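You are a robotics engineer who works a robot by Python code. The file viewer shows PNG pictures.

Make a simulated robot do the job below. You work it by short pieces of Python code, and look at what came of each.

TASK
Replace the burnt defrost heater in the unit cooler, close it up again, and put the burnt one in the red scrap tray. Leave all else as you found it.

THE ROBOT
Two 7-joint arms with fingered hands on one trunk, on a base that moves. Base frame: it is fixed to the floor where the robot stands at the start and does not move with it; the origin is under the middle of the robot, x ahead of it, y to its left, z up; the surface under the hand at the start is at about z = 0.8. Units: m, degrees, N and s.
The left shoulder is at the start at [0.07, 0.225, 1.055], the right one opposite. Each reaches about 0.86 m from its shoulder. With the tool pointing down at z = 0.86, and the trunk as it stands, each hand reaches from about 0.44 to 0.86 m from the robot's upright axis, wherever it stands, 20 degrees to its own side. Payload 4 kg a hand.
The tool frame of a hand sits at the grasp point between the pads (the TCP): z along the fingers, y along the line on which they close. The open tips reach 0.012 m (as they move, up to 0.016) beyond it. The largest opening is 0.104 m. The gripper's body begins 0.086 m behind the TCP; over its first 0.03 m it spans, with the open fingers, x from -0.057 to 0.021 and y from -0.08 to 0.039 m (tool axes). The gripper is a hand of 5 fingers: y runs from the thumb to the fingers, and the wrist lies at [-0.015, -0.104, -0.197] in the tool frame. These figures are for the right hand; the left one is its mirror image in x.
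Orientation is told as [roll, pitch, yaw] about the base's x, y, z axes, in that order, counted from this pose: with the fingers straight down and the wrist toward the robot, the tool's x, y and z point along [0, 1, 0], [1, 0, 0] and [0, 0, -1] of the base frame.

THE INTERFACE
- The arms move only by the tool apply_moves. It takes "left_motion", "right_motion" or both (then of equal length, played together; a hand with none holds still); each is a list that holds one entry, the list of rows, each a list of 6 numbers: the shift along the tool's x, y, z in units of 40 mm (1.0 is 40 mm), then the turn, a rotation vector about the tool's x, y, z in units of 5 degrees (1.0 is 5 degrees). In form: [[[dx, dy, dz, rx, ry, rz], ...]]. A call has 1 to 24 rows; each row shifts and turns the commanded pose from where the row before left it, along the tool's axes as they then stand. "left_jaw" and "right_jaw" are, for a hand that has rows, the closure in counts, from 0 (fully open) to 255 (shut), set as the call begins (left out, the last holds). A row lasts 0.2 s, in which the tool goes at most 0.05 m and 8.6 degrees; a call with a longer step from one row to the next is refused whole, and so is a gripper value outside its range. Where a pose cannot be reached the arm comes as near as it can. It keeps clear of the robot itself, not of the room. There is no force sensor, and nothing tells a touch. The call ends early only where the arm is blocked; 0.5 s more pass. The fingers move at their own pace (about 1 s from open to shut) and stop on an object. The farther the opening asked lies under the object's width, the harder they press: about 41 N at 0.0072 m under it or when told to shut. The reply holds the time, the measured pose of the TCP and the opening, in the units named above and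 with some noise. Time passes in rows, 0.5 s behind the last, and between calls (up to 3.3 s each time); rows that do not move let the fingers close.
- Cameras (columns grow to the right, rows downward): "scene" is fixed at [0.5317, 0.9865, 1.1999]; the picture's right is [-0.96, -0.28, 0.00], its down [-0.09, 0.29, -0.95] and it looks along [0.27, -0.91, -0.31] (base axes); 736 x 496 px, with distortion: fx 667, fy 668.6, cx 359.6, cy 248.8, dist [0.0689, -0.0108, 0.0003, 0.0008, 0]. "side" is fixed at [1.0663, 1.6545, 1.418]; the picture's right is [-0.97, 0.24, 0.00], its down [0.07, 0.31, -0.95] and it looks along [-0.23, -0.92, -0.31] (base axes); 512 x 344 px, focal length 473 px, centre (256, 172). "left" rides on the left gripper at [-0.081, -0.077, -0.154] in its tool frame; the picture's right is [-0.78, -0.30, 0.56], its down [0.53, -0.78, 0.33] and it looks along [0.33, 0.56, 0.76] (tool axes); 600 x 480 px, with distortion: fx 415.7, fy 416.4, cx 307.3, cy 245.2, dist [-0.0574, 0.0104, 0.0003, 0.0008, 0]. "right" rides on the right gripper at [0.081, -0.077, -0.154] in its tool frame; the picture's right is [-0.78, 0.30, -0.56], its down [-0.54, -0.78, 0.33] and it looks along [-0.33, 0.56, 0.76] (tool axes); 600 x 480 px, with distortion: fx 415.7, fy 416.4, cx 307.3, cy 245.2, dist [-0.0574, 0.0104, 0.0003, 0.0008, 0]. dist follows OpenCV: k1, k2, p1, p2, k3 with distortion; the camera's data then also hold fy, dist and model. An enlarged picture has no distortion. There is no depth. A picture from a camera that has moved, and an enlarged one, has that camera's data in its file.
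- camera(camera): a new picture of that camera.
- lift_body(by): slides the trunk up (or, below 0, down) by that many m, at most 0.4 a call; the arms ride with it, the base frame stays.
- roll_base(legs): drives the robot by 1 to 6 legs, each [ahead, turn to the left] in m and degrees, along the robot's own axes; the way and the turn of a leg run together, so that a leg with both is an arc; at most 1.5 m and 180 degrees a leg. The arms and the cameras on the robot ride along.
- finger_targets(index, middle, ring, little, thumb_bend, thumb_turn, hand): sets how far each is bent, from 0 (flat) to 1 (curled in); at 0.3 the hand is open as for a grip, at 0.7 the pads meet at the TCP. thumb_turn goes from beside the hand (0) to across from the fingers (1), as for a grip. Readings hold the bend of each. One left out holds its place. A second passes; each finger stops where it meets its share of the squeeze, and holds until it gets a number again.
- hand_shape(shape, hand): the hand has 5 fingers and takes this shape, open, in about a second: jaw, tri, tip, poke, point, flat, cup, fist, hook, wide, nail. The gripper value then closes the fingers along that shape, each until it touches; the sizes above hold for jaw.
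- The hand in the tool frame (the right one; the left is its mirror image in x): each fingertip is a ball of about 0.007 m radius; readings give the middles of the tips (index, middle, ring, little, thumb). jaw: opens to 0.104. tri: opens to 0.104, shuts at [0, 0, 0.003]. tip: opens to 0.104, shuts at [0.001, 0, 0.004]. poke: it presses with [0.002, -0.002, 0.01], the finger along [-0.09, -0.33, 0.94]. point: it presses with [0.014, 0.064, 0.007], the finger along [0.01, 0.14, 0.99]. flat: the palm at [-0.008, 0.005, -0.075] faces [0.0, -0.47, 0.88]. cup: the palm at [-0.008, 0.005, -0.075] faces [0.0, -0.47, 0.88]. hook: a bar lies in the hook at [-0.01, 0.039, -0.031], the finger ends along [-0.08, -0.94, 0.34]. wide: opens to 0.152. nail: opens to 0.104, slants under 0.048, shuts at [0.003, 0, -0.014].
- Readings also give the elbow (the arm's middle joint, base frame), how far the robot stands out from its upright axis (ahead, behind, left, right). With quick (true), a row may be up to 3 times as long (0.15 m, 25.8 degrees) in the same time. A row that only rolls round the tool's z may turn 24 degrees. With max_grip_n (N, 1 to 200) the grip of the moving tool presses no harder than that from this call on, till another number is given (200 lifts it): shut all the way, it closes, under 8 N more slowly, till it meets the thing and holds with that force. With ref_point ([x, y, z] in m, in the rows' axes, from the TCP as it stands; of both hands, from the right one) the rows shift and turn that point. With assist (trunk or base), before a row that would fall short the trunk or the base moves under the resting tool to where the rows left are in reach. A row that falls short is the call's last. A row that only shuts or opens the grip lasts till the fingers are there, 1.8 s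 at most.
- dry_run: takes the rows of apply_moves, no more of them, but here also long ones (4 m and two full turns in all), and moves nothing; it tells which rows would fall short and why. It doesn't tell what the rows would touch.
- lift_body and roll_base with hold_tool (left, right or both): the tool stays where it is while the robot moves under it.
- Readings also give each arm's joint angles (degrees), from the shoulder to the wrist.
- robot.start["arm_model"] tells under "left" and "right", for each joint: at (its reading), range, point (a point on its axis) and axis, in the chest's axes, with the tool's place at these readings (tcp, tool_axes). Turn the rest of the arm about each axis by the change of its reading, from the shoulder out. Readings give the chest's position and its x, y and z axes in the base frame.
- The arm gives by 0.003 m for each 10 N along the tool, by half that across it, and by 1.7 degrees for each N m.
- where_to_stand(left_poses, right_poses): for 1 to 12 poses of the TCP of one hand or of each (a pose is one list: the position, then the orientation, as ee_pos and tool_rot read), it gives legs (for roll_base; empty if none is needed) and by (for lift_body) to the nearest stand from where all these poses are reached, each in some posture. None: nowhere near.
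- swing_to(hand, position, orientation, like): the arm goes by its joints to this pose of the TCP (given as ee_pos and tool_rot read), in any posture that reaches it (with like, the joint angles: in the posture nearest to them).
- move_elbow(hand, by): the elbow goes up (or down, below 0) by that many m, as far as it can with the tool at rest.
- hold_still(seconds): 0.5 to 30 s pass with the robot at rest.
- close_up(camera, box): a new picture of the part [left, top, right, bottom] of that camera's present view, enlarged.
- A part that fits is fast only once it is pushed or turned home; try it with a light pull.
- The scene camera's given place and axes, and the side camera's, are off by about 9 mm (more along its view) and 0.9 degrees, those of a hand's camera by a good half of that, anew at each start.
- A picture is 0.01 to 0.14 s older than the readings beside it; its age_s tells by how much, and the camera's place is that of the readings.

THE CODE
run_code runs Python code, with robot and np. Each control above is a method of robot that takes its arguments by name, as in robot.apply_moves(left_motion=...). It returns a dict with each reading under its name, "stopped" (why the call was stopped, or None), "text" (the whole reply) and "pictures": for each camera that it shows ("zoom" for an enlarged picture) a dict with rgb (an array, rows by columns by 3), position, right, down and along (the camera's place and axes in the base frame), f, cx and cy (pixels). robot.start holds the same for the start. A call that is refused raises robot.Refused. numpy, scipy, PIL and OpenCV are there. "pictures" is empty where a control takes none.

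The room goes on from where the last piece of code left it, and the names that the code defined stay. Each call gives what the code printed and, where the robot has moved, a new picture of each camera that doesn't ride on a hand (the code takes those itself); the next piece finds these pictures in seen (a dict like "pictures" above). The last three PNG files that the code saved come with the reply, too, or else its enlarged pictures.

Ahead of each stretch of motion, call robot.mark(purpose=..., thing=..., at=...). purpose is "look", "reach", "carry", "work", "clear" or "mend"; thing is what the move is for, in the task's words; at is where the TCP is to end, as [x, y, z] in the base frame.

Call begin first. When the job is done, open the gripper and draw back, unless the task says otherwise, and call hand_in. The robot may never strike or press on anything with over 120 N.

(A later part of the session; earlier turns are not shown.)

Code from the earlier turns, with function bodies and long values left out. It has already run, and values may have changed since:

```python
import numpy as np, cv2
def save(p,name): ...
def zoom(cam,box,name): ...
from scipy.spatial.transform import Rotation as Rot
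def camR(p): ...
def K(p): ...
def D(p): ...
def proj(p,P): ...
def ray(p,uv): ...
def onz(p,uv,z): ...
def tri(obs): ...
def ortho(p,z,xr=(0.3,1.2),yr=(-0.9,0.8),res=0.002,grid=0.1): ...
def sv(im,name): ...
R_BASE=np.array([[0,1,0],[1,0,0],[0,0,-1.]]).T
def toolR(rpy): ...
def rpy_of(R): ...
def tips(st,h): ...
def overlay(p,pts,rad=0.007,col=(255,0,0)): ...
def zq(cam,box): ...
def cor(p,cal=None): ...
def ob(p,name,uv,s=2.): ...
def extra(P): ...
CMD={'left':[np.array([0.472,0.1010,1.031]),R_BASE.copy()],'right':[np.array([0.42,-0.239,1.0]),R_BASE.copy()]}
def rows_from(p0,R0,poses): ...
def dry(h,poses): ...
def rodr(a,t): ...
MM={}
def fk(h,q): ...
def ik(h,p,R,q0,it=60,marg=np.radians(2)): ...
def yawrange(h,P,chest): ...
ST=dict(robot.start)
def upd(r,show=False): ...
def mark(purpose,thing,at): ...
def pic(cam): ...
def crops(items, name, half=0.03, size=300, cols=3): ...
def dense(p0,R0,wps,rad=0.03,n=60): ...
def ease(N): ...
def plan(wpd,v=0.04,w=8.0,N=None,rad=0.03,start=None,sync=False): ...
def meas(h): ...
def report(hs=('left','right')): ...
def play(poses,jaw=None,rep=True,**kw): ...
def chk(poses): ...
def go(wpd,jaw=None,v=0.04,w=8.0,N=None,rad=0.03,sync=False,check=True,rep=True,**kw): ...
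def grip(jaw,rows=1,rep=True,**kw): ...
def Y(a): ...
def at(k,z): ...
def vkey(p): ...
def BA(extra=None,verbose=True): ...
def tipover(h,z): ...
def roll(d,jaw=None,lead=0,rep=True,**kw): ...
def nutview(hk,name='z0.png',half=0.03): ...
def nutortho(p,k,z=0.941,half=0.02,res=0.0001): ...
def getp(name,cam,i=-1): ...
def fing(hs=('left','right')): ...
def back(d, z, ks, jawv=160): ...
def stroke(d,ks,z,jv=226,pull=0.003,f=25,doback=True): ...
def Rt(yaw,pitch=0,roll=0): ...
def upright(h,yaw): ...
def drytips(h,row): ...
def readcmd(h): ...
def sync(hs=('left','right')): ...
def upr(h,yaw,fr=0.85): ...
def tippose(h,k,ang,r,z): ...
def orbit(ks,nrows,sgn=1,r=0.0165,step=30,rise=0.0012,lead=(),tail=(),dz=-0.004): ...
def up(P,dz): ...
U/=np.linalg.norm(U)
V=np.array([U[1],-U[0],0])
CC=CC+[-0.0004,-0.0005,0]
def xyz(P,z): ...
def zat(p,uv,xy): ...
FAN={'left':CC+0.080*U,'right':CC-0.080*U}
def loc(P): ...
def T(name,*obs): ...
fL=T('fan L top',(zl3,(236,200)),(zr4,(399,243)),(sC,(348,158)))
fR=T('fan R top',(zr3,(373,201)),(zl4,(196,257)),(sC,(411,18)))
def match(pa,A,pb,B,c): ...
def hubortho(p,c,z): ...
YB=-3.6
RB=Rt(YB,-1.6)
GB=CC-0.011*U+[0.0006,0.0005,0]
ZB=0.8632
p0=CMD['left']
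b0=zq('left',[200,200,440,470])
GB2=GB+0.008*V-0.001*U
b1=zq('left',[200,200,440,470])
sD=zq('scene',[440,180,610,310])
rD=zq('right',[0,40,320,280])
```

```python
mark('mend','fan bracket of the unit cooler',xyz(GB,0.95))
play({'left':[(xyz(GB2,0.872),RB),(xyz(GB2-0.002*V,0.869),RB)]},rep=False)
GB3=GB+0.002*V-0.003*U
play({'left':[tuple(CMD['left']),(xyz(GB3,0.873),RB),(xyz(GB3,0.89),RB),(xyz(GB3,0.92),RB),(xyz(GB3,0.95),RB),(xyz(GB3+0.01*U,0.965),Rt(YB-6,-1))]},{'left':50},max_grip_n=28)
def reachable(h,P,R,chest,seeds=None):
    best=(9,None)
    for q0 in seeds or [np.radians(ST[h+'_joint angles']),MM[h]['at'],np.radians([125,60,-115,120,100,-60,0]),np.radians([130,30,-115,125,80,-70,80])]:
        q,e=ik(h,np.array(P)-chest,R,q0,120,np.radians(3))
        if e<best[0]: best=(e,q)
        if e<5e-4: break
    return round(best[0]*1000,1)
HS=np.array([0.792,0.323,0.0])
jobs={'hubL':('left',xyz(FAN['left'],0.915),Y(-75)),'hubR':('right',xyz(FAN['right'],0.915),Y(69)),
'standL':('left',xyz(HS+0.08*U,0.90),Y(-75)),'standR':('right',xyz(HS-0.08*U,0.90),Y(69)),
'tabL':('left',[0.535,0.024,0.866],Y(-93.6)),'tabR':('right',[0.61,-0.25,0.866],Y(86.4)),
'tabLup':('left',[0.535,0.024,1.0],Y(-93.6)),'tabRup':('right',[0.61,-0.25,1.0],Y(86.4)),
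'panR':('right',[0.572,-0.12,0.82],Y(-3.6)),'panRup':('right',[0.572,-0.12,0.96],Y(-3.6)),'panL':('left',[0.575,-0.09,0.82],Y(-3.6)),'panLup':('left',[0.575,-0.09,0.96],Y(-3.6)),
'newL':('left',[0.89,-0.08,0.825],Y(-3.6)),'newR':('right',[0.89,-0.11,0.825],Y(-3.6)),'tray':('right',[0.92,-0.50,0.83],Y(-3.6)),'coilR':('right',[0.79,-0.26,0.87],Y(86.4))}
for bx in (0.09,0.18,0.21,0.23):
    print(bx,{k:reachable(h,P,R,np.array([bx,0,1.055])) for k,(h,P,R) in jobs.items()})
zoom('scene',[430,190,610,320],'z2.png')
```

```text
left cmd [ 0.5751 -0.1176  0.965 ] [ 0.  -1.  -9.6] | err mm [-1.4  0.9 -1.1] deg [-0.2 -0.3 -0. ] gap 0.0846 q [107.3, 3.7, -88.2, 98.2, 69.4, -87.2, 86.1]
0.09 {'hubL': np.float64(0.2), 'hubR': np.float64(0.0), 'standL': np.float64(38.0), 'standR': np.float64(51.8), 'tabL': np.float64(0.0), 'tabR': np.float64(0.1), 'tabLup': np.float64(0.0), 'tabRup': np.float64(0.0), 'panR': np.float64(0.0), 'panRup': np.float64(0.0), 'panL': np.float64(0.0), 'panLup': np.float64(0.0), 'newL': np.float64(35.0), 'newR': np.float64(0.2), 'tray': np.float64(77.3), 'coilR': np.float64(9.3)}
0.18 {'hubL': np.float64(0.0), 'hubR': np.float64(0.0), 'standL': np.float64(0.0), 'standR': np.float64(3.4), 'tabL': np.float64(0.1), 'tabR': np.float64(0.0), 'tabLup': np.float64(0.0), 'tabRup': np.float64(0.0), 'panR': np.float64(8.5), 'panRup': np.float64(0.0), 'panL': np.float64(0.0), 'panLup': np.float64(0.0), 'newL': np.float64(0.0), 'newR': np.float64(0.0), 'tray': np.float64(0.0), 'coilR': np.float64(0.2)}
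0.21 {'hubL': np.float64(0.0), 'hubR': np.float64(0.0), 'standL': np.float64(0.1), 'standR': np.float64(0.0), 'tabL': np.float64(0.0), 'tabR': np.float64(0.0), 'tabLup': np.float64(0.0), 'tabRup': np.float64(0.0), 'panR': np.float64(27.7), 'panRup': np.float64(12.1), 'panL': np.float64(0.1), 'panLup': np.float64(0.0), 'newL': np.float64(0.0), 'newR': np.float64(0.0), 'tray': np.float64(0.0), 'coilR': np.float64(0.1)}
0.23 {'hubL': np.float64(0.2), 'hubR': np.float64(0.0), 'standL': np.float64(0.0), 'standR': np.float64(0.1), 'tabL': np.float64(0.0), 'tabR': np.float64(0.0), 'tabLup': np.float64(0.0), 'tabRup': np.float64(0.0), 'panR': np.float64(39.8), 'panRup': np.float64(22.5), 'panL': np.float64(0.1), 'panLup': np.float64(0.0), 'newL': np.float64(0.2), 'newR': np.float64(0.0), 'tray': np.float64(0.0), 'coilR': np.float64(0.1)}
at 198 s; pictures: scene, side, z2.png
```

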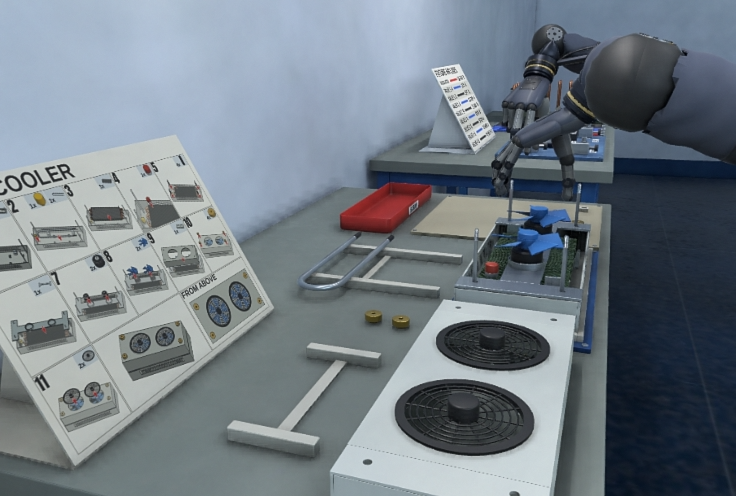

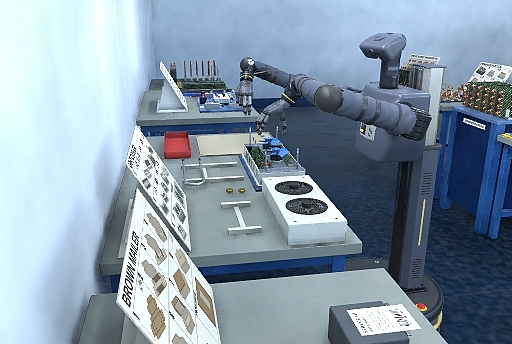

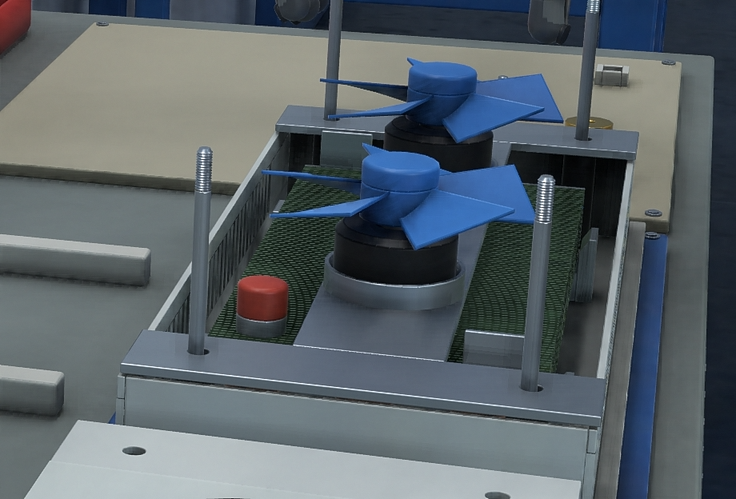

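```python
upd(robot.hand_shape(shape='tri',hand='left'))
FAN={'left':fL+[-0.0008,0,0],'right':fR+[-0.0016,0,0]}; YF={'left':-75,'right':69}
mark('reach','fan bracket of the unit cooler',xyz(FAN['left'],0.945))
go({'left':[(xyz(FAN['left']-0.02*U,0.98),Y(-45)),(xyz(FAN['left'],0.97),Y(-70)),(xyz(FAN['left'],0.945),Y(-75))],'right':[([0.59,-0.36,1.0],Y(69)),(xyz(FAN['right']-0.01*U,0.985),Y(69)),(xyz(FAN['right'],0.945),Y(69))]},jaw={'left':142,'right':142},sync=True)
cz=crops([('left',FAN['left']),('right',FAN['right']),('scene',FAN['left'])],'y',half=0.05)
```

```text
left cmd [ 0.5764 -0.0345  0.945 ] [  0.   0. -75.] | err mm [-2.  -0.6  1.4] deg [0.  0.  0.2] gap 0.0451 q [93.5, 26.7, -78.9, 100.5, 95.7, -64.8, -0.5]
right cmd [ 0.5661 -0.1938  0.945 ] [ 0.  0. 69.] | err mm [0.2 0.1 0.5] deg [ 0.   0.  -0.1] gap 0.046 q [92.2, 62.7, -76.9, 110.3, 109.2, -68.8, -21.1]
left pred [299.2 236.7] mm/px 0.212
right pred [303.7 237.3] mm/px 0.211
scene pred [371.6 252.9] mm/px 0.256
at 202 s; pictures: scene, side, y0.png, y1.png, y2.png
```

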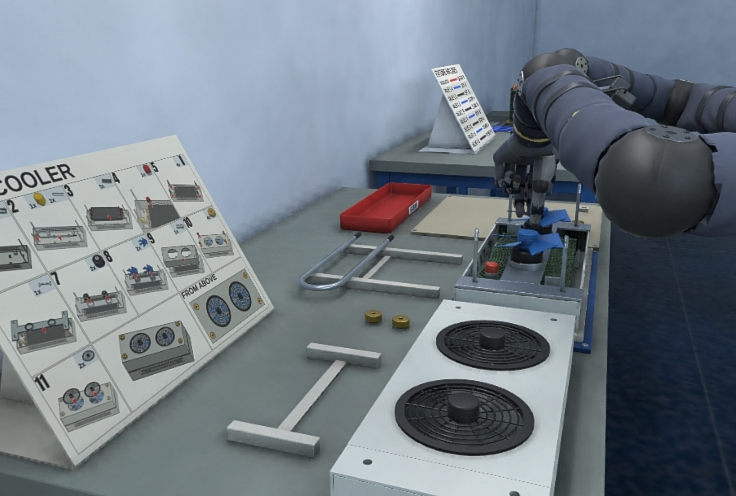

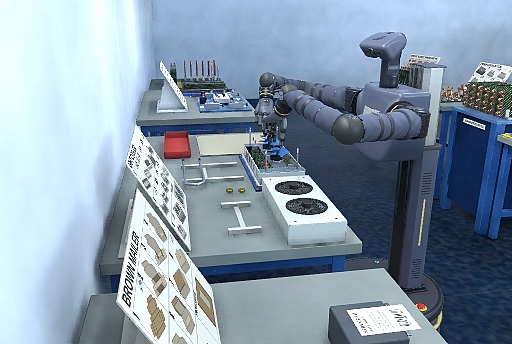

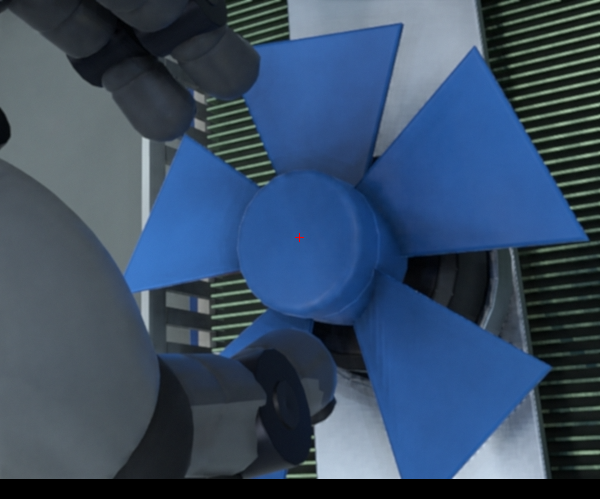

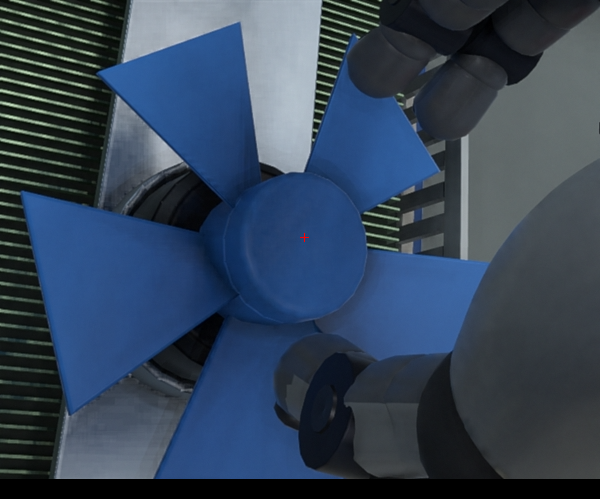

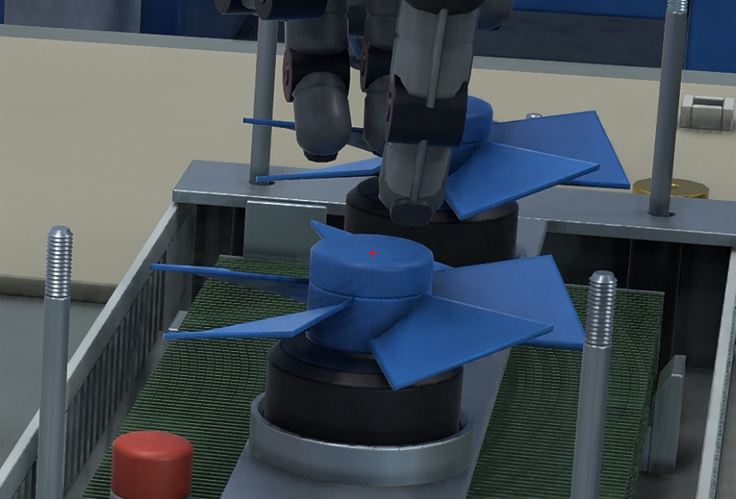

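```python
for h in FAN: FAN[h]=FAN[h]-0.0008*Y(YF[h])[:,1]
ZF=0.9155
mark('reach','fan bracket of the unit cooler',xyz(FAN['left'],ZF))
go({h:[(xyz(FAN[h],ZF),Y(YF[h]))] for h in FAN},v=0.012)
mark('carry','fan bracket of the unit cooler',xyz(FAN['left'],ZF+0.01))
grip({'left':220,'right':220},rows=4,max_grip_n=30); fing()
hv0=nutview([('left',0),('right',0)],'z0.png')
go({h:[(xyz(FAN[h],ZF+0.009),Y(YF[h]))] for h in FAN},v=0.003); fing()
hv1=nutview([('left',0),('right',0)],'z1.png')
zoom('scene',[430,190,610,320],'z2.png')
```

```text
left cmd [ 0.5762 -0.0337  0.9155] [  0.   0. -75.] | err mm [-2.  -1.4  6.7] deg [-0.6 -0.4  0. ] gap 0.0458 q [90.6, 27.5, -80.1, 101.9, 92.8, -62.2, -0.5]
right cmd [ 0.5658 -0.1946  0.9155] [ 0.  0. 69.] | err mm [-1.5  0.4  5.2] deg [ 0.2 -0.5 -0.2] gap 0.0463 q [88.9, 63.8, -77.7, 111.9, 107.0, -65.4, -22.2]
left cmd [ 0.5762 -0.0337  0.9155] [  0.   0. -75.] | err mm [-2.1 -0.9  3.6] deg [-0.2 -0.3  0. ] gap 0.0207 q [90.5, 27.5, -80.2, 101.9, 92.9, -62.4, -0.5]
right cmd [ 0.5658 -0.1946  0.9155] [ 0.  0. 69.] | err mm [0.  0.9 2.2] deg [ 0.2 -0.3 -0.2] gap 0.0195 q [88.8, 63.8, -77.8, 111.8, 107.0, -65.6, -22.2]
left [0.63, 0.62, 1.0, 1.0, 0.62, 1.0] [[-8.9, 16.9, 4.3], [10.6, 18.0, 3.2], [0.1, -16.8, 2.4]]
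right [0.64, 0.63, 1.0, 1.0, 0.62, 1.0] [[12.0, 14.4, 3.7], [-8.9, 18.4, 3.3], [0.2, -18.2, 2.5]]
left cmd [ 0.5762 -0.0337  0.9245] [  0.   0. -75.] | err mm [-2.5 -0.6 -1.3] deg [-0.   0.1  0.1] gap 0.0198 q [91.1, 27.3, -79.8, 101.5, 93.4, -63.3, -0.4]
right cmd [ 0.5658 -0.1946  0.9245] [ 0.  0. 69.] | err mm [ 0.8 -1.6 -0.2] deg [ 0.1 -0.  -0.1] gap 0.0189 q [89.3, 63.7, -77.3, 111.6, 107.6, -66.5, -22.0]
left [0.63, 0.62, 1.0, 1.0, 0.62, 1.0] [[-8.8, 16.0, 3.0], [10.5, 18.1, 2.6], [0.1, -16.8, 2.4]]
right [0.62, 0.64, 1.0, 1.0, 0.6, 1.0] [[8.7, 15.9, 4.3], [-9.2, 15.9, 3.0], [1.7, -18.1, 2.5]]
at 206 s; pictures: scene, side, z0.png, z1.png, z2.png
```

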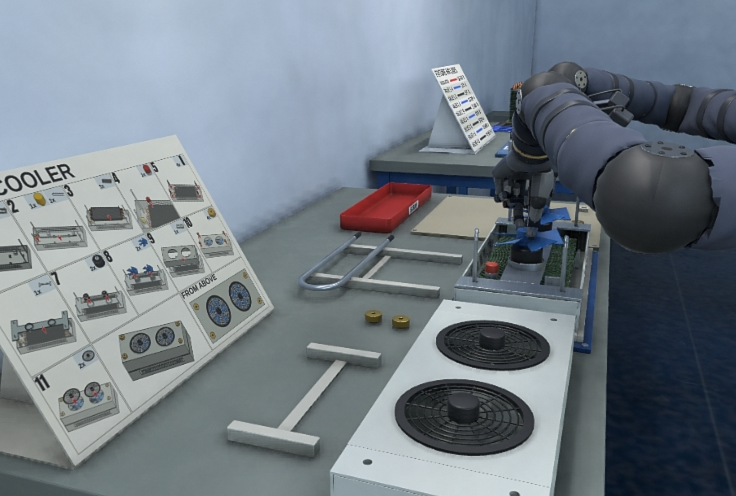

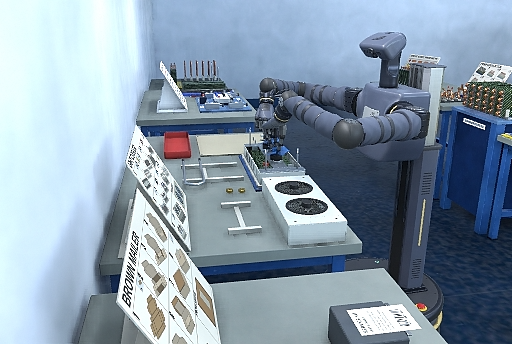

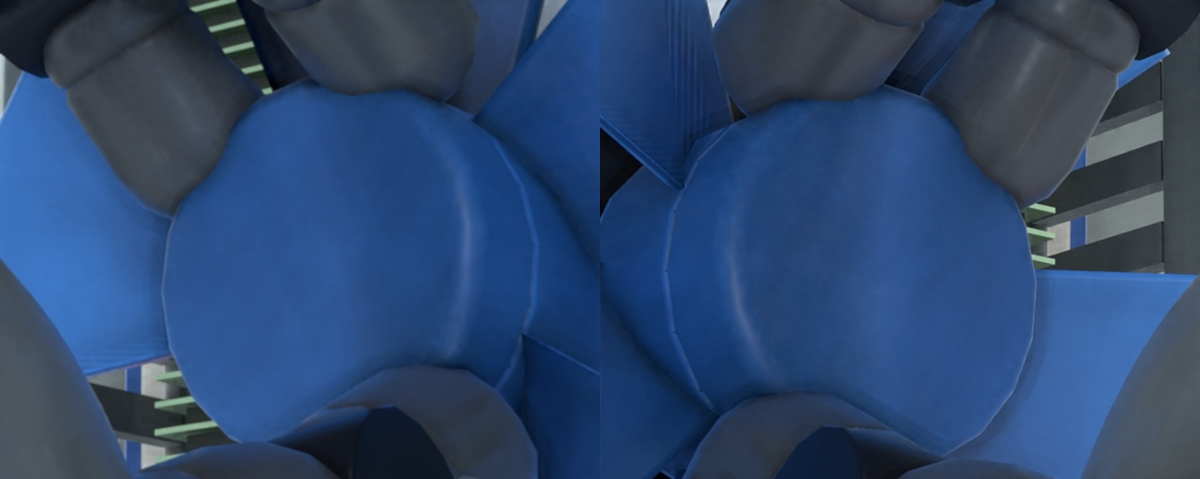

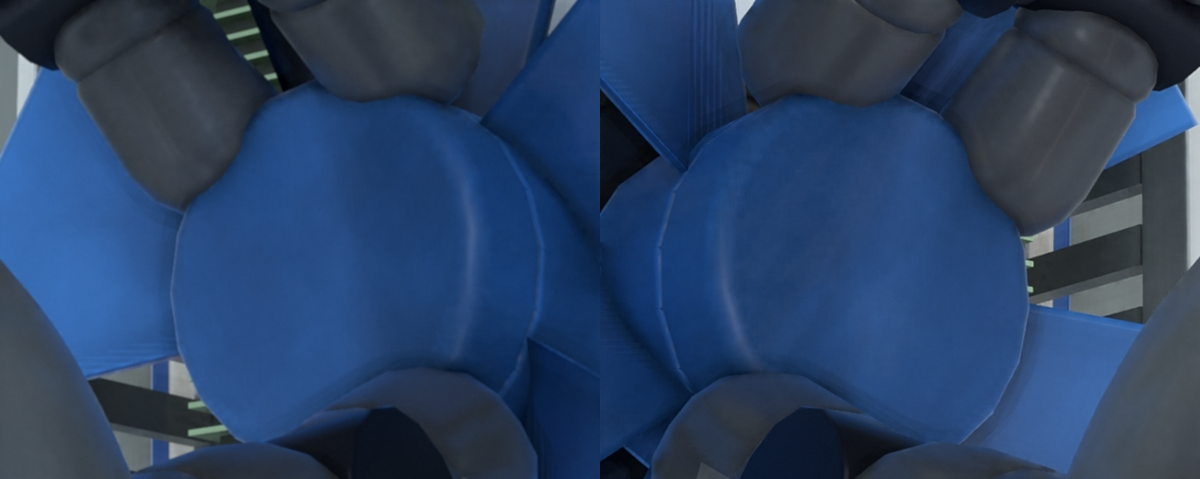

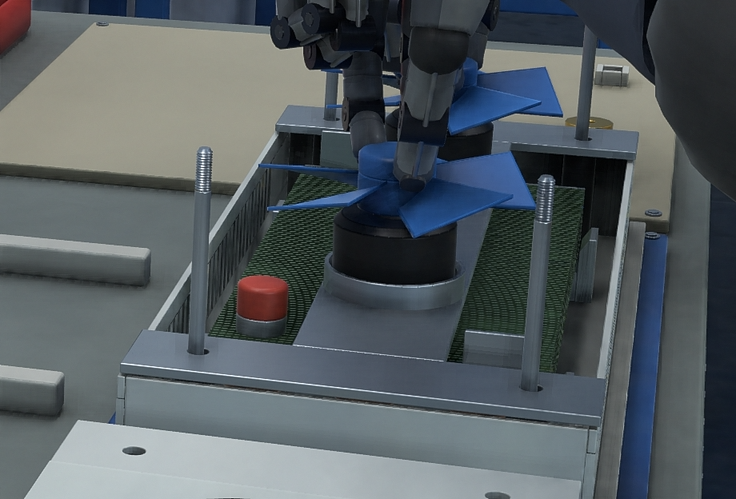

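```python
mark('carry','fans of the unit cooler',xyz(FAN['left'],0.985))
go({h:[(xyz(FAN[h],0.945),Y(YF[h])),(xyz(FAN[h],0.985),Y(YF[h]))] for h in FAN},v=[0.007,0.02]); fing()
hvF=nutview([('left',0),('right',0)],'z1.png')
sE=zq('scene',[465,170,595,290]); save(sE,'z2.png'); dE=zq('side',[235,110,320,175]); save(dE,'z0.png')
```

```text
left cmd [ 0.5762 -0.0337  0.985 ] [  0.   0. -75.] | err mm [-1.7 -1.4 -0.2] deg [0.  0.  0.1] gap 0.0198 q [95.6, 25.8, -75.8, 98.8, 98.1, -68.5, -0.4]
right cmd [ 0.5658 -0.1946  0.985 ] [ 0.  0. 69.] | err mm [ 1.2  1.7 -0.5] deg [ 0.1 -0.  -0.1] gap 0.0187 q [94.2, 61.4, -73.3, 108.5, 111.0, -73.5, -19.7]
left [0.63, 0.62, 1.0, 1.0, 0.62, 1.0] [[-8.8, 16.0, 3.0], [10.5, 18.1, 2.6], [0.1, -16.8, 2.4]]
right [0.64, 0.63, 1.0, 1.0, 0.62, 1.0] [[11.5, 14.1, 4.2], [-8.3, 17.4, 3.0], [0.2, -19.1, 2.2]]
at 208 s; pictures: scene, side, z1.png, z2.png, z0.png
```

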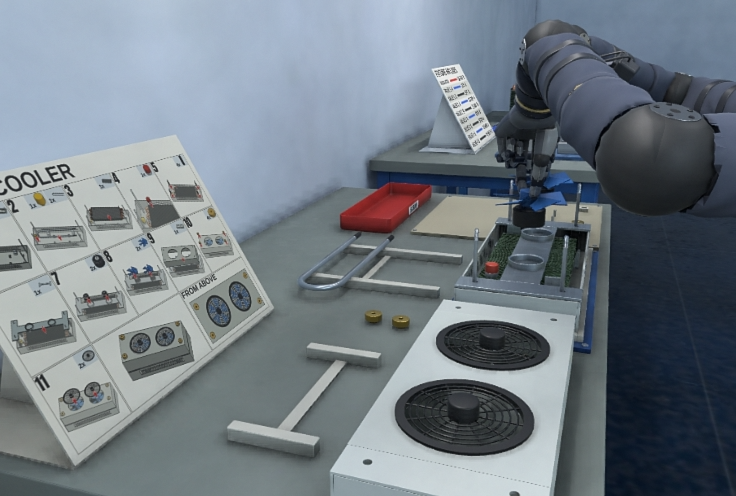

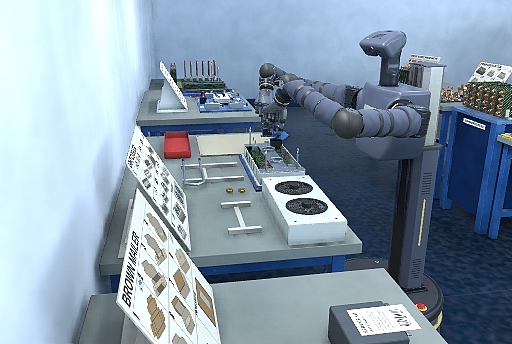

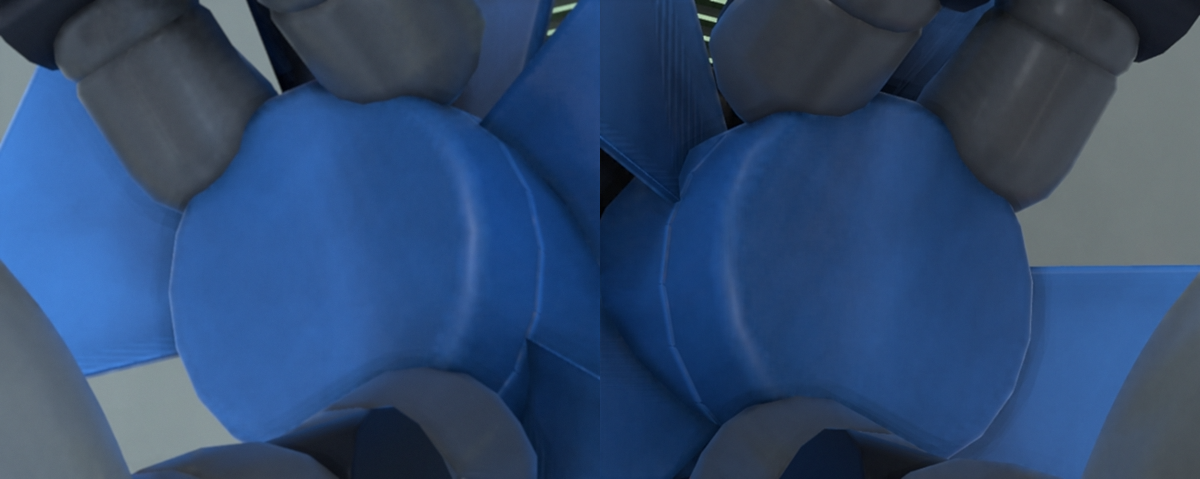

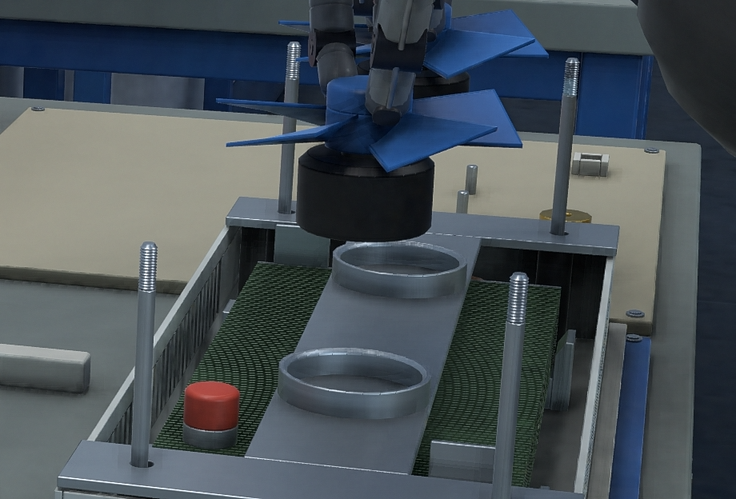

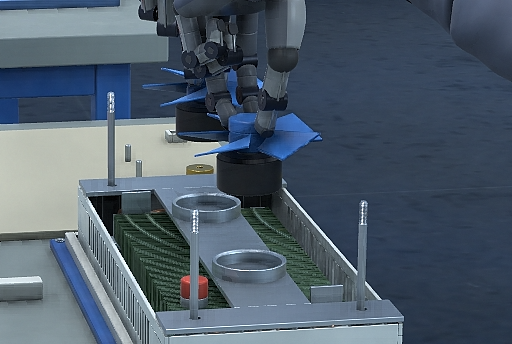

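```python
q=cor(sE)
print('motor bottom front',zat(q,(364,241),FAN['left'][:2]+0.0235*(q['position'][:2]-FAN['left'][:2])/np.linalg.norm(q['position'][:2]-FAN['left'][:2])))
e=(q['position'][:2]-fL[:2]); e/=np.linalg.norm(e)
print('collar top',zat(q,(354,372),fL[:2]),'collar bottom front',zat(q,(352,419),fL[:2]+0.0275*e),'collar top front',zat(q,(352,396),fL[:2]+0.0275*e), 'mm/px',np.linalg.norm(fL-q['position'])/q['f']*1000)
MOT={'left':np.array([0.885,0.32,0.800]),'right':np.array([0.622,-0.47,0.806])}
mark('carry','fans with their motors',up(MOT['left'],0.052))
r=upd(robot.roll_base(legs=[[0.11,0]])); print(r['text'])
sync(); report()
```

```text
motor bottom front (np.float64(0.9310085487002151), array([-0.0003, -0.    ]))
collar top (np.float64(0.8743429709041732), array([-0.0009, -0.    ])) collar bottom front (np.float64(0.8653246897807644), array([-0.0013, -0.    ])) collar top front (np.float64(0.8740311712091249), array([-0.0008, -0.    ])) mm/px 0.37560748093598606
t: 210.0
left_ee_pos: [0.6846, -0.0342, 0.9849]
left_tool_rot: [0.0, 0.0, -74.9]
left_finger_gap: 0.0198
left_shape: tri
left_bend: [0.63, 0.62, 1.0, 1.0, 0.62, 1.0]
left_fingertips: [[-0.0088, 0.016, 0.003], [0.0105, 0.0181, 0.0026], [0.0249, -0.0042, -0.0658], [0.0371, -0.0054, -0.0707], [0.0001, -0.0168, 0.0024]]
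left_joint angles: [95.6, 25.8, -75.9, 98.7, 98.1, -68.5, -0.6]
left_elbow: [0.5706, 0.3542, 1.0958]
right_ee_pos: [0.6759, -0.1934, 0.9849]
right_tool_rot: [0.0, -0.1, 68.8]
right_finger_gap: 0.0187
right_shape: tri
right_bend: [0.63, 0.63, 1.0, 1.0, 0.6, 1.0]
right_fingertips: [[0.0101, 0.0149, 0.0034], [-0.008, 0.0175, 0.003], [-0.0254, -0.0038, -0.0671], [-0.0362, -0.0052, -0.0705], [0.0013, -0.0182, 0.0024]]
right_joint angles: [94.1, 61.4, -73.3, 108.7, 111.0, -73.4, -19.7]
right_elbow: [0.4444, -0.5033, 1.0815]
trunk travel left (down, up): [-0.557, 0.383]
robot x, y, heading: [0.1999, 0.0018, -0.2]
stands out: [0.551, 0.27, 0.42, 0.579]
chest position: [0.1988, -0.0008, 1.0613]
chest axes: [[1.0, 0.0025, 0.0], [-0.0025, 1.0, 0.0002], [0.0, -0.0002, 1.0]]
left cmd [ 0.6842 -0.0338  0.985 ] [ -0.   -0.  -74.9] | err mm [ 0.4 -0.4 -0.1] deg [ 0. -0.  0.] gap 0.0198 q [95.6, 25.8, -75.9, 98.7, 98.1, -68.5, -0.6]
right cmd [ 0.6749 -0.1932  0.984 ] [-0.  -0.1 68.9] | err mm [ 1.  -0.2  0.9] deg [ 0.   0.1 -0.1] gap 0.0187 q [94.1, 61.4, -73.3, 108.7, 111.0, -73.4, -19.7]
at 210 s; pictures: scene, side
```

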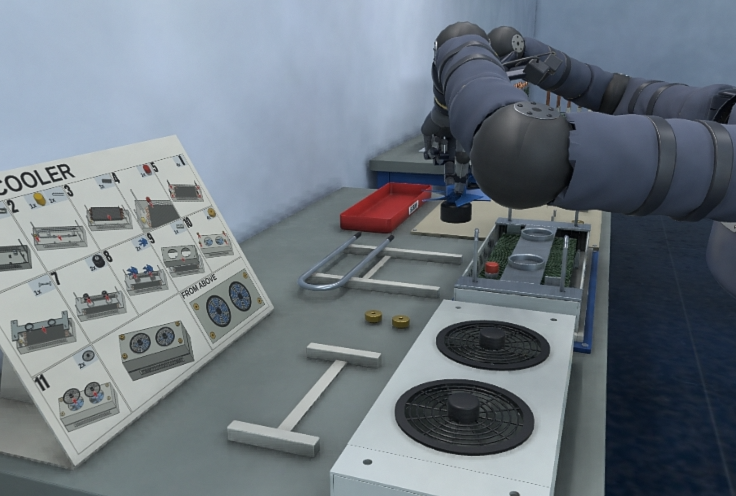

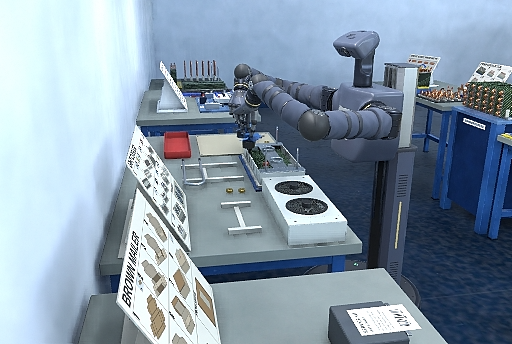

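```python
YM={'left':-30,'right':55}; HM=0.0535
wl=[([0.78,0.10,0.985],Y(-55),0.05),(xyz(MOT['left'],0.93),Y(YM['left']),0.04),(up(MOT['left'],HM+0.02),Y(YM['left']),0),(up(MOT['left'],HM),Y(YM['left']))]
wr=[([0.695,-0.32,0.995],Y(64),0.05),(xyz(MOT['right'],0.95),Y(YM['right']),0.04),(up(MOT['right'],HM+0.02),Y(YM['right']),0),(up(MOT['right'],HM),Y(YM['right']))]
go({'left':wl,'right':wr},v=[0.04,0.04,0.03,0.008],sync=True); fing()
L5=pic('left'); R5=pic('right'); save(L5,'l.png'); save(R5,'r.png')
cz=crops([('scene',up(MOT['left'],0.02))],'y',half=0.07)
```

```text
left cmd [0.885  0.32   0.8535] [  0.   0. -30.] | err mm [-0.4 -0.7  0.9] deg [ 0.1 -0.1 -0.1] gap 0.0188 q [83.6, 48.3, -78.5, 66.9, 91.8, -58.4, -14.4]
right cmd [ 0.622  -0.47    0.8595] [ 0.  0. 55.] | err mm [0.  0.7 0.6] deg [0.  0.  0.1] gap 0.0193 q [74.6, 94.7, -74.7, 96.4, 122.4, -68.8, -59.1]
left [0.64, 0.62, 1.0, 1.0, 0.62, 1.0] [[-9.8, 15.0, 3.8], [6.7, 17.9, 2.9], [0.5, -17.9, 1.8]]
right [0.64, 0.64, 1.0, 1.0, 0.6, 1.0] [[8.9, 15.1, 2.8], [-9.3, 17.1, 1.4], [1.3, -18.2, 2.4]]
scene pred [368.4 253.1] mm/px 0.279
at 214 s; pictures: scene, side, l.png, r.png, y0.png
```

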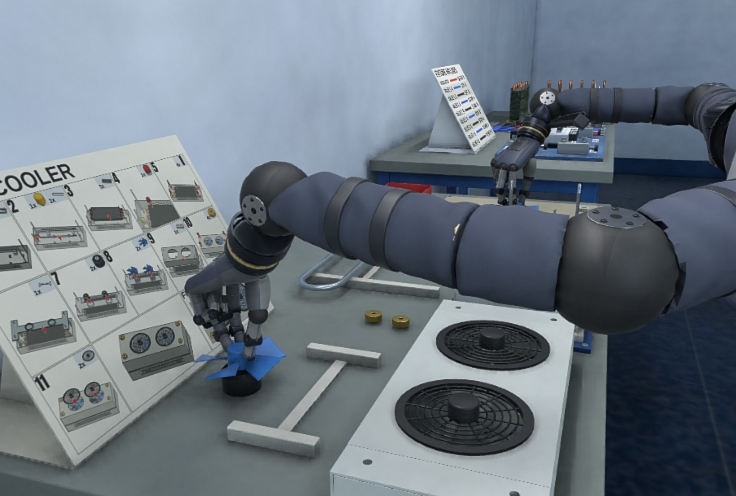

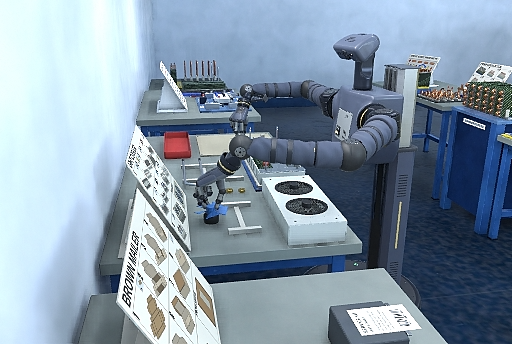

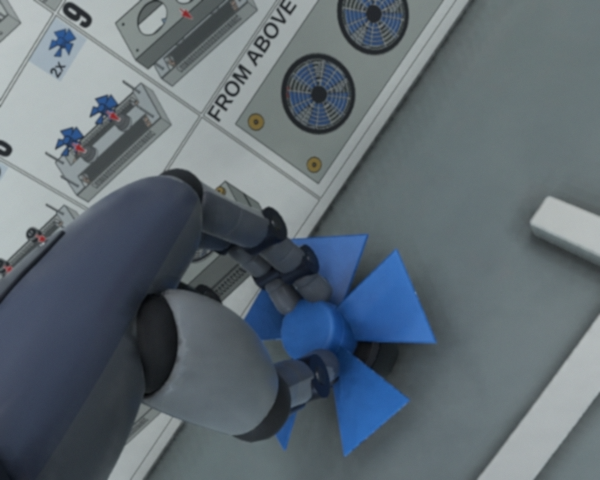

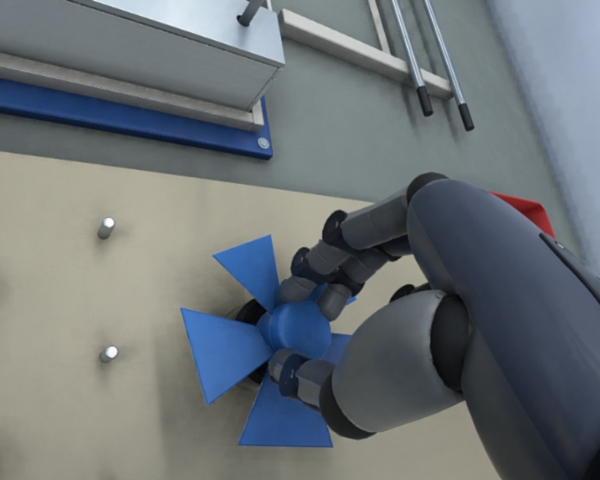

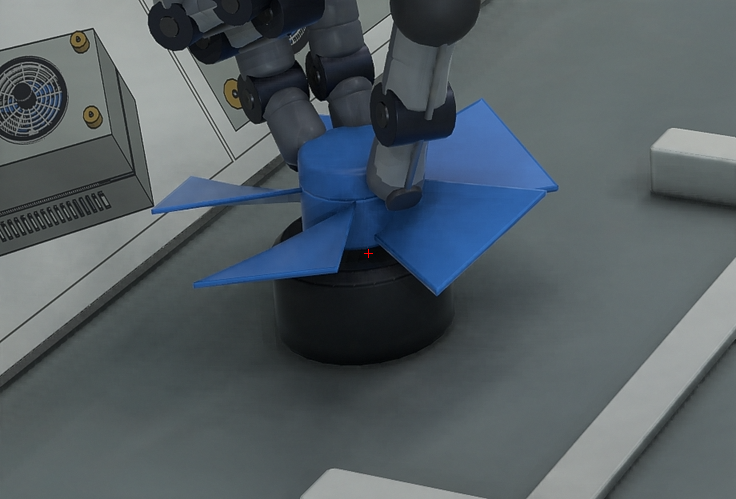

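```python
def Rb(yaw,roll=0,pitch=0): return Rot.from_euler('z',yaw,degrees=True).as_matrix()@Rot.from_euler('x',roll,degrees=True).as_matrix()@Rot.from_euler('y',pitch,degrees=True).as_matrix()@R_BASE
BC=0.5*(fL+fR)+[-0.0008,0,0]
print(Rb(-3.6,-11)@np.array([0,0,-1]))
for cz_ in (0.92,0.98,1.06,1.12,1.18):
  for yw,ro in ((0,11),(10,8)):
    out=[]
    for c,z in ((BC,0.87),(BC,0.96),(HS,0.96),(HS,0.82)):
        out.append((float(reachable('left',xyz(c+0.089*U,z),Rb(-3.6-yw,-ro),np.array([0.199,0,cz_]))),float(reachable('right',xyz(c-0.089*U,z),Rb(-3.6+yw,ro),np.array([0.199,0,cz_])))))
    print(cz_,yw,ro,out)
```

```text
[0.012  0.1904 0.9816]
0.92 0 11 [(0.1, 9.8), (0.0, 0.0), (0.0, 17.3), (0.1, 0.0)]
0.92 10 8 [(0.0, 3.7), (0.0, 0.0), (0.0, 9.9), (0.0, 0.1)]
0.98 0 11 [(0.2, 29.7), (0.0, 0.0), (0.0, 2.9), (0.0, 0.0)]
0.98 10 8 [(0.0, 23.2), (0.0, 0.1), (0.1, 0.9), (0.0, 0.1)]
1.06 0 11 [(0.2, 42.0), (0.2, 26.9), (0.1, 0.0), (0.0, 0.0)]
1.06 10 8 [(0.0, 35.1), (0.0, 20.5), (0.0, 0.1), (0.0, 0.1)]
1.12 0 11 [(0.2, 38.7), (0.2, 39.5), (0.0, 0.0), (0.0, 0.0)]
1.12 10 8 [(0.0, 31.8), (0.0, 32.7), (0.0, 0.1), (0.0, 0.0)]
1.18 0 11 [(0.0, 22.2), (0.2, 41.8), (0.0, 0.0), (0.2, 3.0)]
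1.18 10 8 [(0.0, 16.0), (0.0, 34.9), (0.0, 0.1), (0.2, 0.2)]
at 214 s; pictures: none, as the robot has not moved
```

```python
HS=np.array([0.790,0.318,0.0])
for bx in (0.14,0.16,0.175):
 for cz_ in (0.99,1.06):
  for yw,ro in ((0,14),(8,18),(12,22)):
    ch=np.array([bx,0,cz_])
    out=[float(reachable('right',xyz(c-0.085*U,z),Rb(-3.6+yw,ro),ch)) for c,z in ((BC,0.87),(BC,0.96),(HS,0.92),(HS,0.82))]
    print(bx,cz_,yw,ro,out)
 print({k:float(reachable(h,P,R,np.array([bx,0,1.055]))) for k,(h,P,R) in jobs.items() if k in('panR','panL','newL','newR','tray','coilR')})
```

```text
0.14 0.99 0 14 [0.0, 0.0, 9.3, 4.1]
0.14 0.99 8 18 [0.0, 0.0, 0.0, 0.1]
0.14 0.99 12 22 [0.0, 0.0, 0.0, 0.0]
0.14 1.06 0 14 [1.4, 0.0, 4.9, 5.2]
0.14 1.06 8 18 [0.1, 0.0, 0.1, 0.1]
0.14 1.06 12 22 [0.0, 0.0, 0.0, 0.0]
{'panR': 0.0, 'panL': 0.1, 'newL': 2.3, 'newR': 0.0, 'tray': 32.1, 'coilR': 0.0}
0.16 0.99 0 14 [8.1, 0.0, 2.2, 0.0]
0.16 0.99 8 18 [0.1, 0.0, 0.1, 0.0]
0.16 0.99 12 22 [0.0, 0.0, 0.0, 0.0]
0.16 1.06 0 14 [15.3, 3.8, 0.0, 0.0]
0.16 1.06 8 18 [4.9, 0.0, 0.0, 0.0]
0.16 1.06 12 22 [0.0, 0.0, 0.0, 0.0]
{'panR': 0.0, 'panL': 0.0, 'newL': 0.0, 'newR': 0.0, 'tray': 7.1, 'coilR': 0.0}
0.175 0.99 0 14 [17.6, 0.0, 0.0, 0.0]
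0.175 0.99 8 18 [8.9, 0.0, 0.0, 0.0]
0.175 0.99 12 22 [1.4, 0.0, 0.0, 0.0]
0.175 1.06 0 14 [25.6, 13.0, 0.0, 0.0]
0.175 1.06 8 18 [14.8, 4.8, 0.0, 0.0]
0.175 1.06 12 22 [5.7, 0.0, 0.0, 0.0]
{'panR': 5.2, 'panL': 0.0, 'newL': 0.1, 'newR': 0.0, 'tray': 0.0, 'coilR': 0.1}
at 214 s; pictures: none, as the robot has not moved
```

```python
RK={'left':Rb(-3.6,-5,-1.5),'right':Rb(4.4,18,-2)}
GK={'left':BC+0.080*U,'right':BC-0.079*U}
mark('clear','fans with their motors',up(MOT['left'],0.10))
play({h:[(up(MOT[h],HM+0.0005),Y(YM[h])),(up(MOT[h],HM+0.004),Y(YM[h]))] for h in MOT},{'left':165,'right':165},rep=False)
dx=np.array([0.054,0,0])
wl=[(up(MOT['left'],0.10),Y(YM['left']),0),([0.80,0.20,0.99],Rb(-20),0.05),(xyz(GK['left'],0.985)+dx,RK['left'])]
wr=[(up(MOT['right'],0.10),Y(YM['right']),0),([0.63,-0.42,1.0],Rb(40,5),0.05),(xyz(GK['right'],0.985)+dx,RK['right'])]
mark('reach','fan bracket of the unit cooler',xyz(GK['left'],0.985))
go({'left':wl,'right':wr},v=[0.02,0.045,0.045],sync=True,rep=False)
r=upd(robot.roll_base(legs=[[-0.054,0]])); sync(); report(); print(ST['chest position'],ST['robot x, y, heading'])
L5=pic('left'); R5=pic('right'); save(L5,'l.png'); save(R5,'r.png')
```

```text
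left cmd [ 0.5757 -0.0348  0.9837] [-5.2 -1.6 -3.6] | err mm [1.3 0.9 0.5] deg [-0.   0.1  0. ] gap 0.0385 q [106.5, 18.2, -81.5, 119.4, 71.4, -94.7, 97.9]
right cmd [ 0.5659 -0.192   0.9855] [18.  -1.9  3.7] | err mm [ 0.4  0.5 -0.4] deg [ 0.1  0.2 -0. ] gap 0.0369 q [86.6, 72.8, -59.7, 136.7, 82.2, -76.5, 67.7]
[0.1456, 0.0008, 1.0546] [0.1422, -0.0034, 0.4]
at 221 s; pictures: scene, side, l.png, r.png
```

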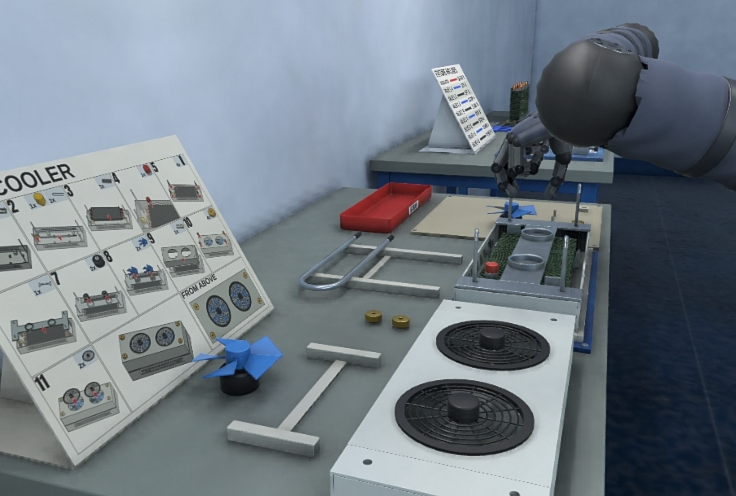

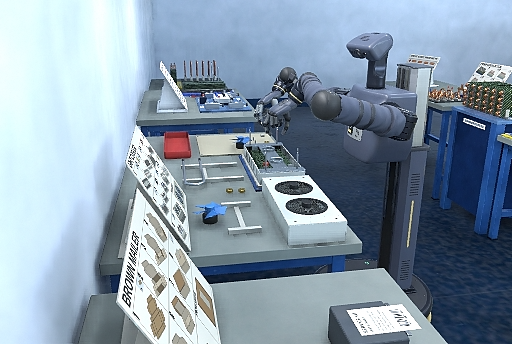

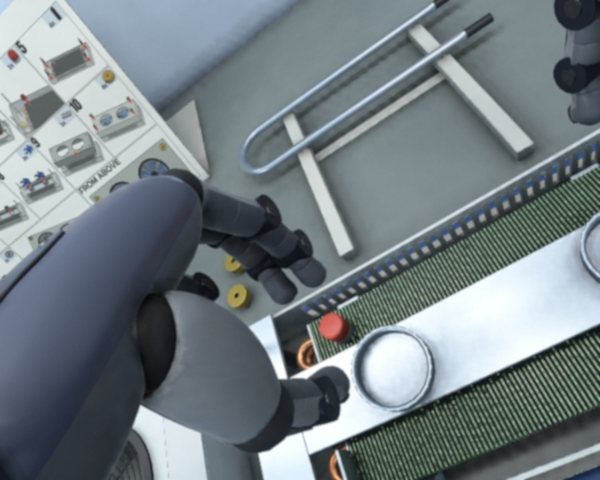

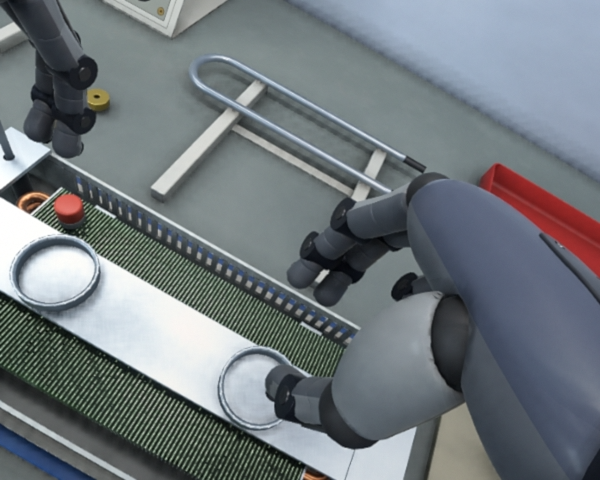

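```python
def ortho2(p,z,c,hx,hy,res,marks=(),circles=(),lines=()):
    im=ortho(cor(p),z,(c[0]-hx,c[0]+hx),(c[1]-hy,c[1]+hy),res,None).copy()
    def px(P): return (int(round((c[1]+hy-P[1])/res*8)),int(round((c[0]+hx-P[0])/res*8)))
    for P in marks: cv2.drawMarker(im,(px(P)[0]//8,px(P)[1]//8),(255,0,0),cv2.MARKER_CROSS,9,1)
    for P,r in circles: cv2.circle(im,px(P),int(r/res*8),(255,0,0),1,cv2.LINE_AA,3)
    for A,B in lines: cv2.line(im,px(A),px(B),(255,0,0),1,cv2.LINE_AA,3)
    return im[:int(2*hx/res),:int(2*hy/res)]
zA=zq('left',[290,280,500,470]); zB=zq('right',[170,300,380,470]); zC=zq('right',[0,170,180,340])
cc=[(BC+0.08*U,0.027),(BC-0.08*U,0.027)]
sv(np.hstack([ortho2(zA,0.874,BC+0.08*U,0.05,0.05,0.00025,circles=cc),ortho2(zC,0.874,BC+0.08*U,0.05,0.05,0.00025,circles=cc),ortho2(zB,0.874,BC-0.08*U,0.05,0.05,0.00025,circles=cc)]),'o.png')
GK['left']=BC+0.076*U
ps=plan({h:[(xyz(GK[h],0.90),RK[h]),(xyz(GK[h],0.8705 if h=='left' else 0.872),RK[h])] for h in GK},v=[0.03,0.012]); print(chk(ps))
```

```text
True
at 221 s; pictures: scene, side, o.png
```

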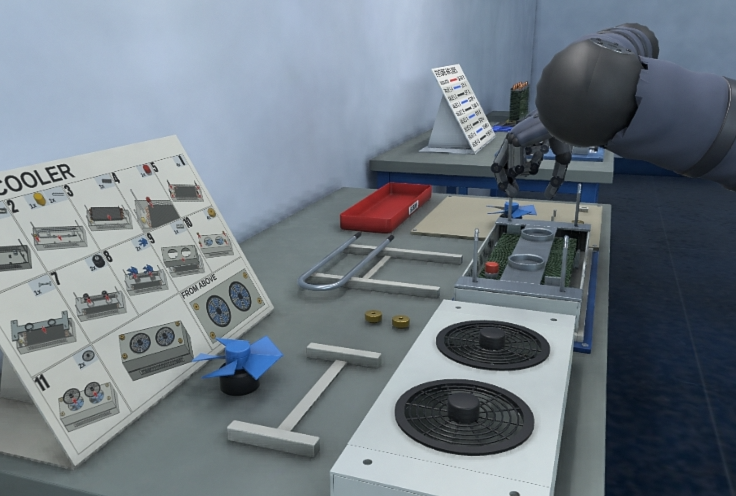

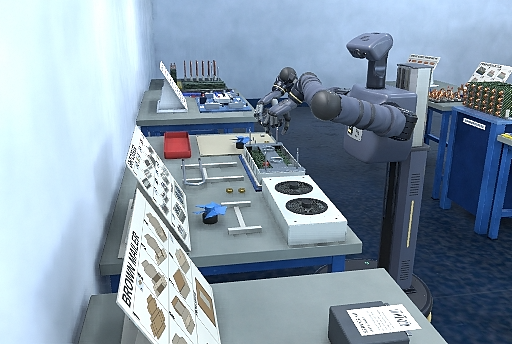

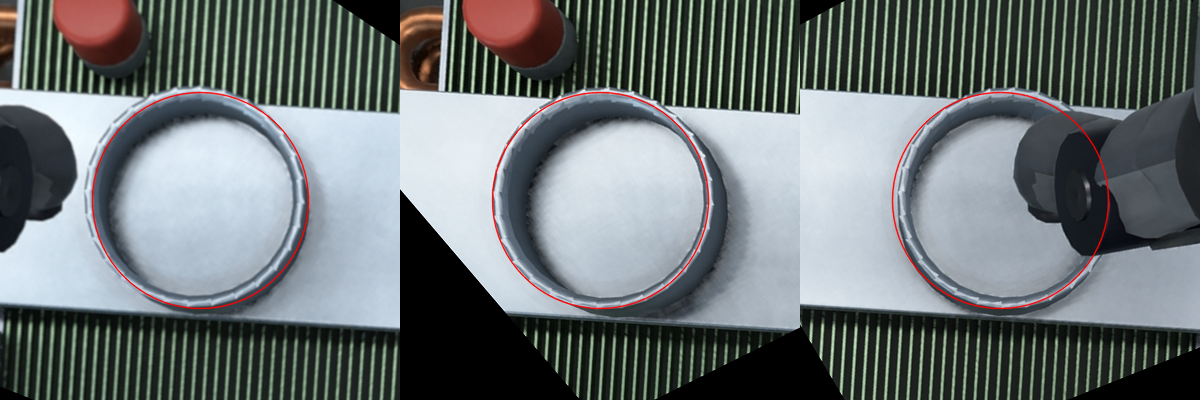

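```python
for h in GK: GK[h]=GK[h]+[0.0005,0,0]
ZK={'left':0.8705,'right':0.872}
mark('reach','fan bracket of the unit cooler',xyz(GK['left'],ZK['left']))
go({h:[(xyz(GK[h],0.90),RK[h]),(xyz(GK[h],ZK[h]),RK[h])] for h in GK},jaw={'left':75,'right':75},v=[0.025,0.012])
mark('carry','fan bracket of the unit cooler',xyz(GK['left'],ZK['left']+0.01))
grip({'left':148,'right':148},rows=3,max_grip_n=35); fing()
k0={'left':zq('left',[210,220,420,430]),'right':zq('right',[190,220,400,430])}; sv(np.hstack([k0[h]['rgb'] for h in k0]).astype(np.uint8),'z0.png')
go({h:[(xyz(GK[h],ZK[h]+0.01),RK[h])] for h in GK},v=0.003); fing()
k1={'left':zq('left',[210,220,420,430]),'right':zq('right',[190,220,400,430])}; sv(np.hstack([k1[h]['rgb'] for h in k1]).astype(np.uint8),'z1.png')
zoom('scene',[430,190,610,320],'z2.png')
```

```text
left cmd [ 0.5769 -0.0383  0.8705] [-5.  -1.5 -3.5] | err mm [-0.6 -0.8  1.2] deg [-0.2  0.  -0.2] gap 0.073 q [95.8, 17.1, -93.5, 123.0, 55.1, -89.8, 105.2]
right cmd [ 0.5672 -0.193   0.872 ] [18.  -1.9  3.8] | err mm [ 0.1 -0.7 -0.1] deg [ 0.1  0.1 -0.1] gap 0.0714 q [69.6, 77.1, -68.7, 141.0, 60.2, -61.7, 71.4]
left cmd [ 0.5769 -0.0383  0.8705] [-5.  -1.5 -3.5] | err mm [ 0.8 -1.3  2.3] deg [-0.2 -0.1 -0.2] gap 0.0426 q [96.0, 17.1, -93.2, 123.0, 55.3, -89.9, 105.0]
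right cmd [ 0.5672 -0.193   0.872 ] [18.  -1.9  3.8] | err mm [-0.4  0.6  3.8] deg [ 0.  -0.3 -0.2] gap 0.043 q [69.8, 77.0, -68.5, 141.2, 60.1, -62.0, 71.7]
left [0.54, 0.53, 1.0, 1.0, 0.53, 1.0] [[-9.3, 28.1, 3.7], [8.8, 29.6, 2.6], [-0.1, -28.3, 1.4]]
right [0.54, 0.52, 1.0, 1.0, 0.54, 1.0] [[9.7, 28.6, 3.8], [-9.2, 31.8, 3.9], [0.5, -27.0, 3.2]]
left cmd [ 0.5769 -0.0383  0.8805] [-5.  -1.5 -3.5] | err mm [ 1.6 -0.6  0.6] deg [-0.2  0.  -0.2] gap 0.044 q [96.7, 17.2, -92.1, 123.0, 56.6, -90.4, 104.5]
right cmd [ 0.5672 -0.193   0.882 ] [18.  -1.9  3.8] | err mm [-0.7  1.5 -0.4] deg [-0.  0.  0.] gap 0.043 q [70.9, 76.9, -67.5, 141.1, 62.3, -63.2, 71.1]
left [0.53, 0.53, 0.97, 0.98, 0.52, 1.0] [[-9.6, 28.0, 3.6], [9.0, 30.4, 4.5], [0.7, -29.8, 3.2]]
right [0.53, 0.52, 0.96, 0.97, 0.55, 1.0] [[8.8, 29.2, 4.1], [-9.2, 31.8, 3.9], [1.1, -29.0, 2.7]]
at 226 s; pictures: scene, side, z0.png, z1.png, z2.png
```

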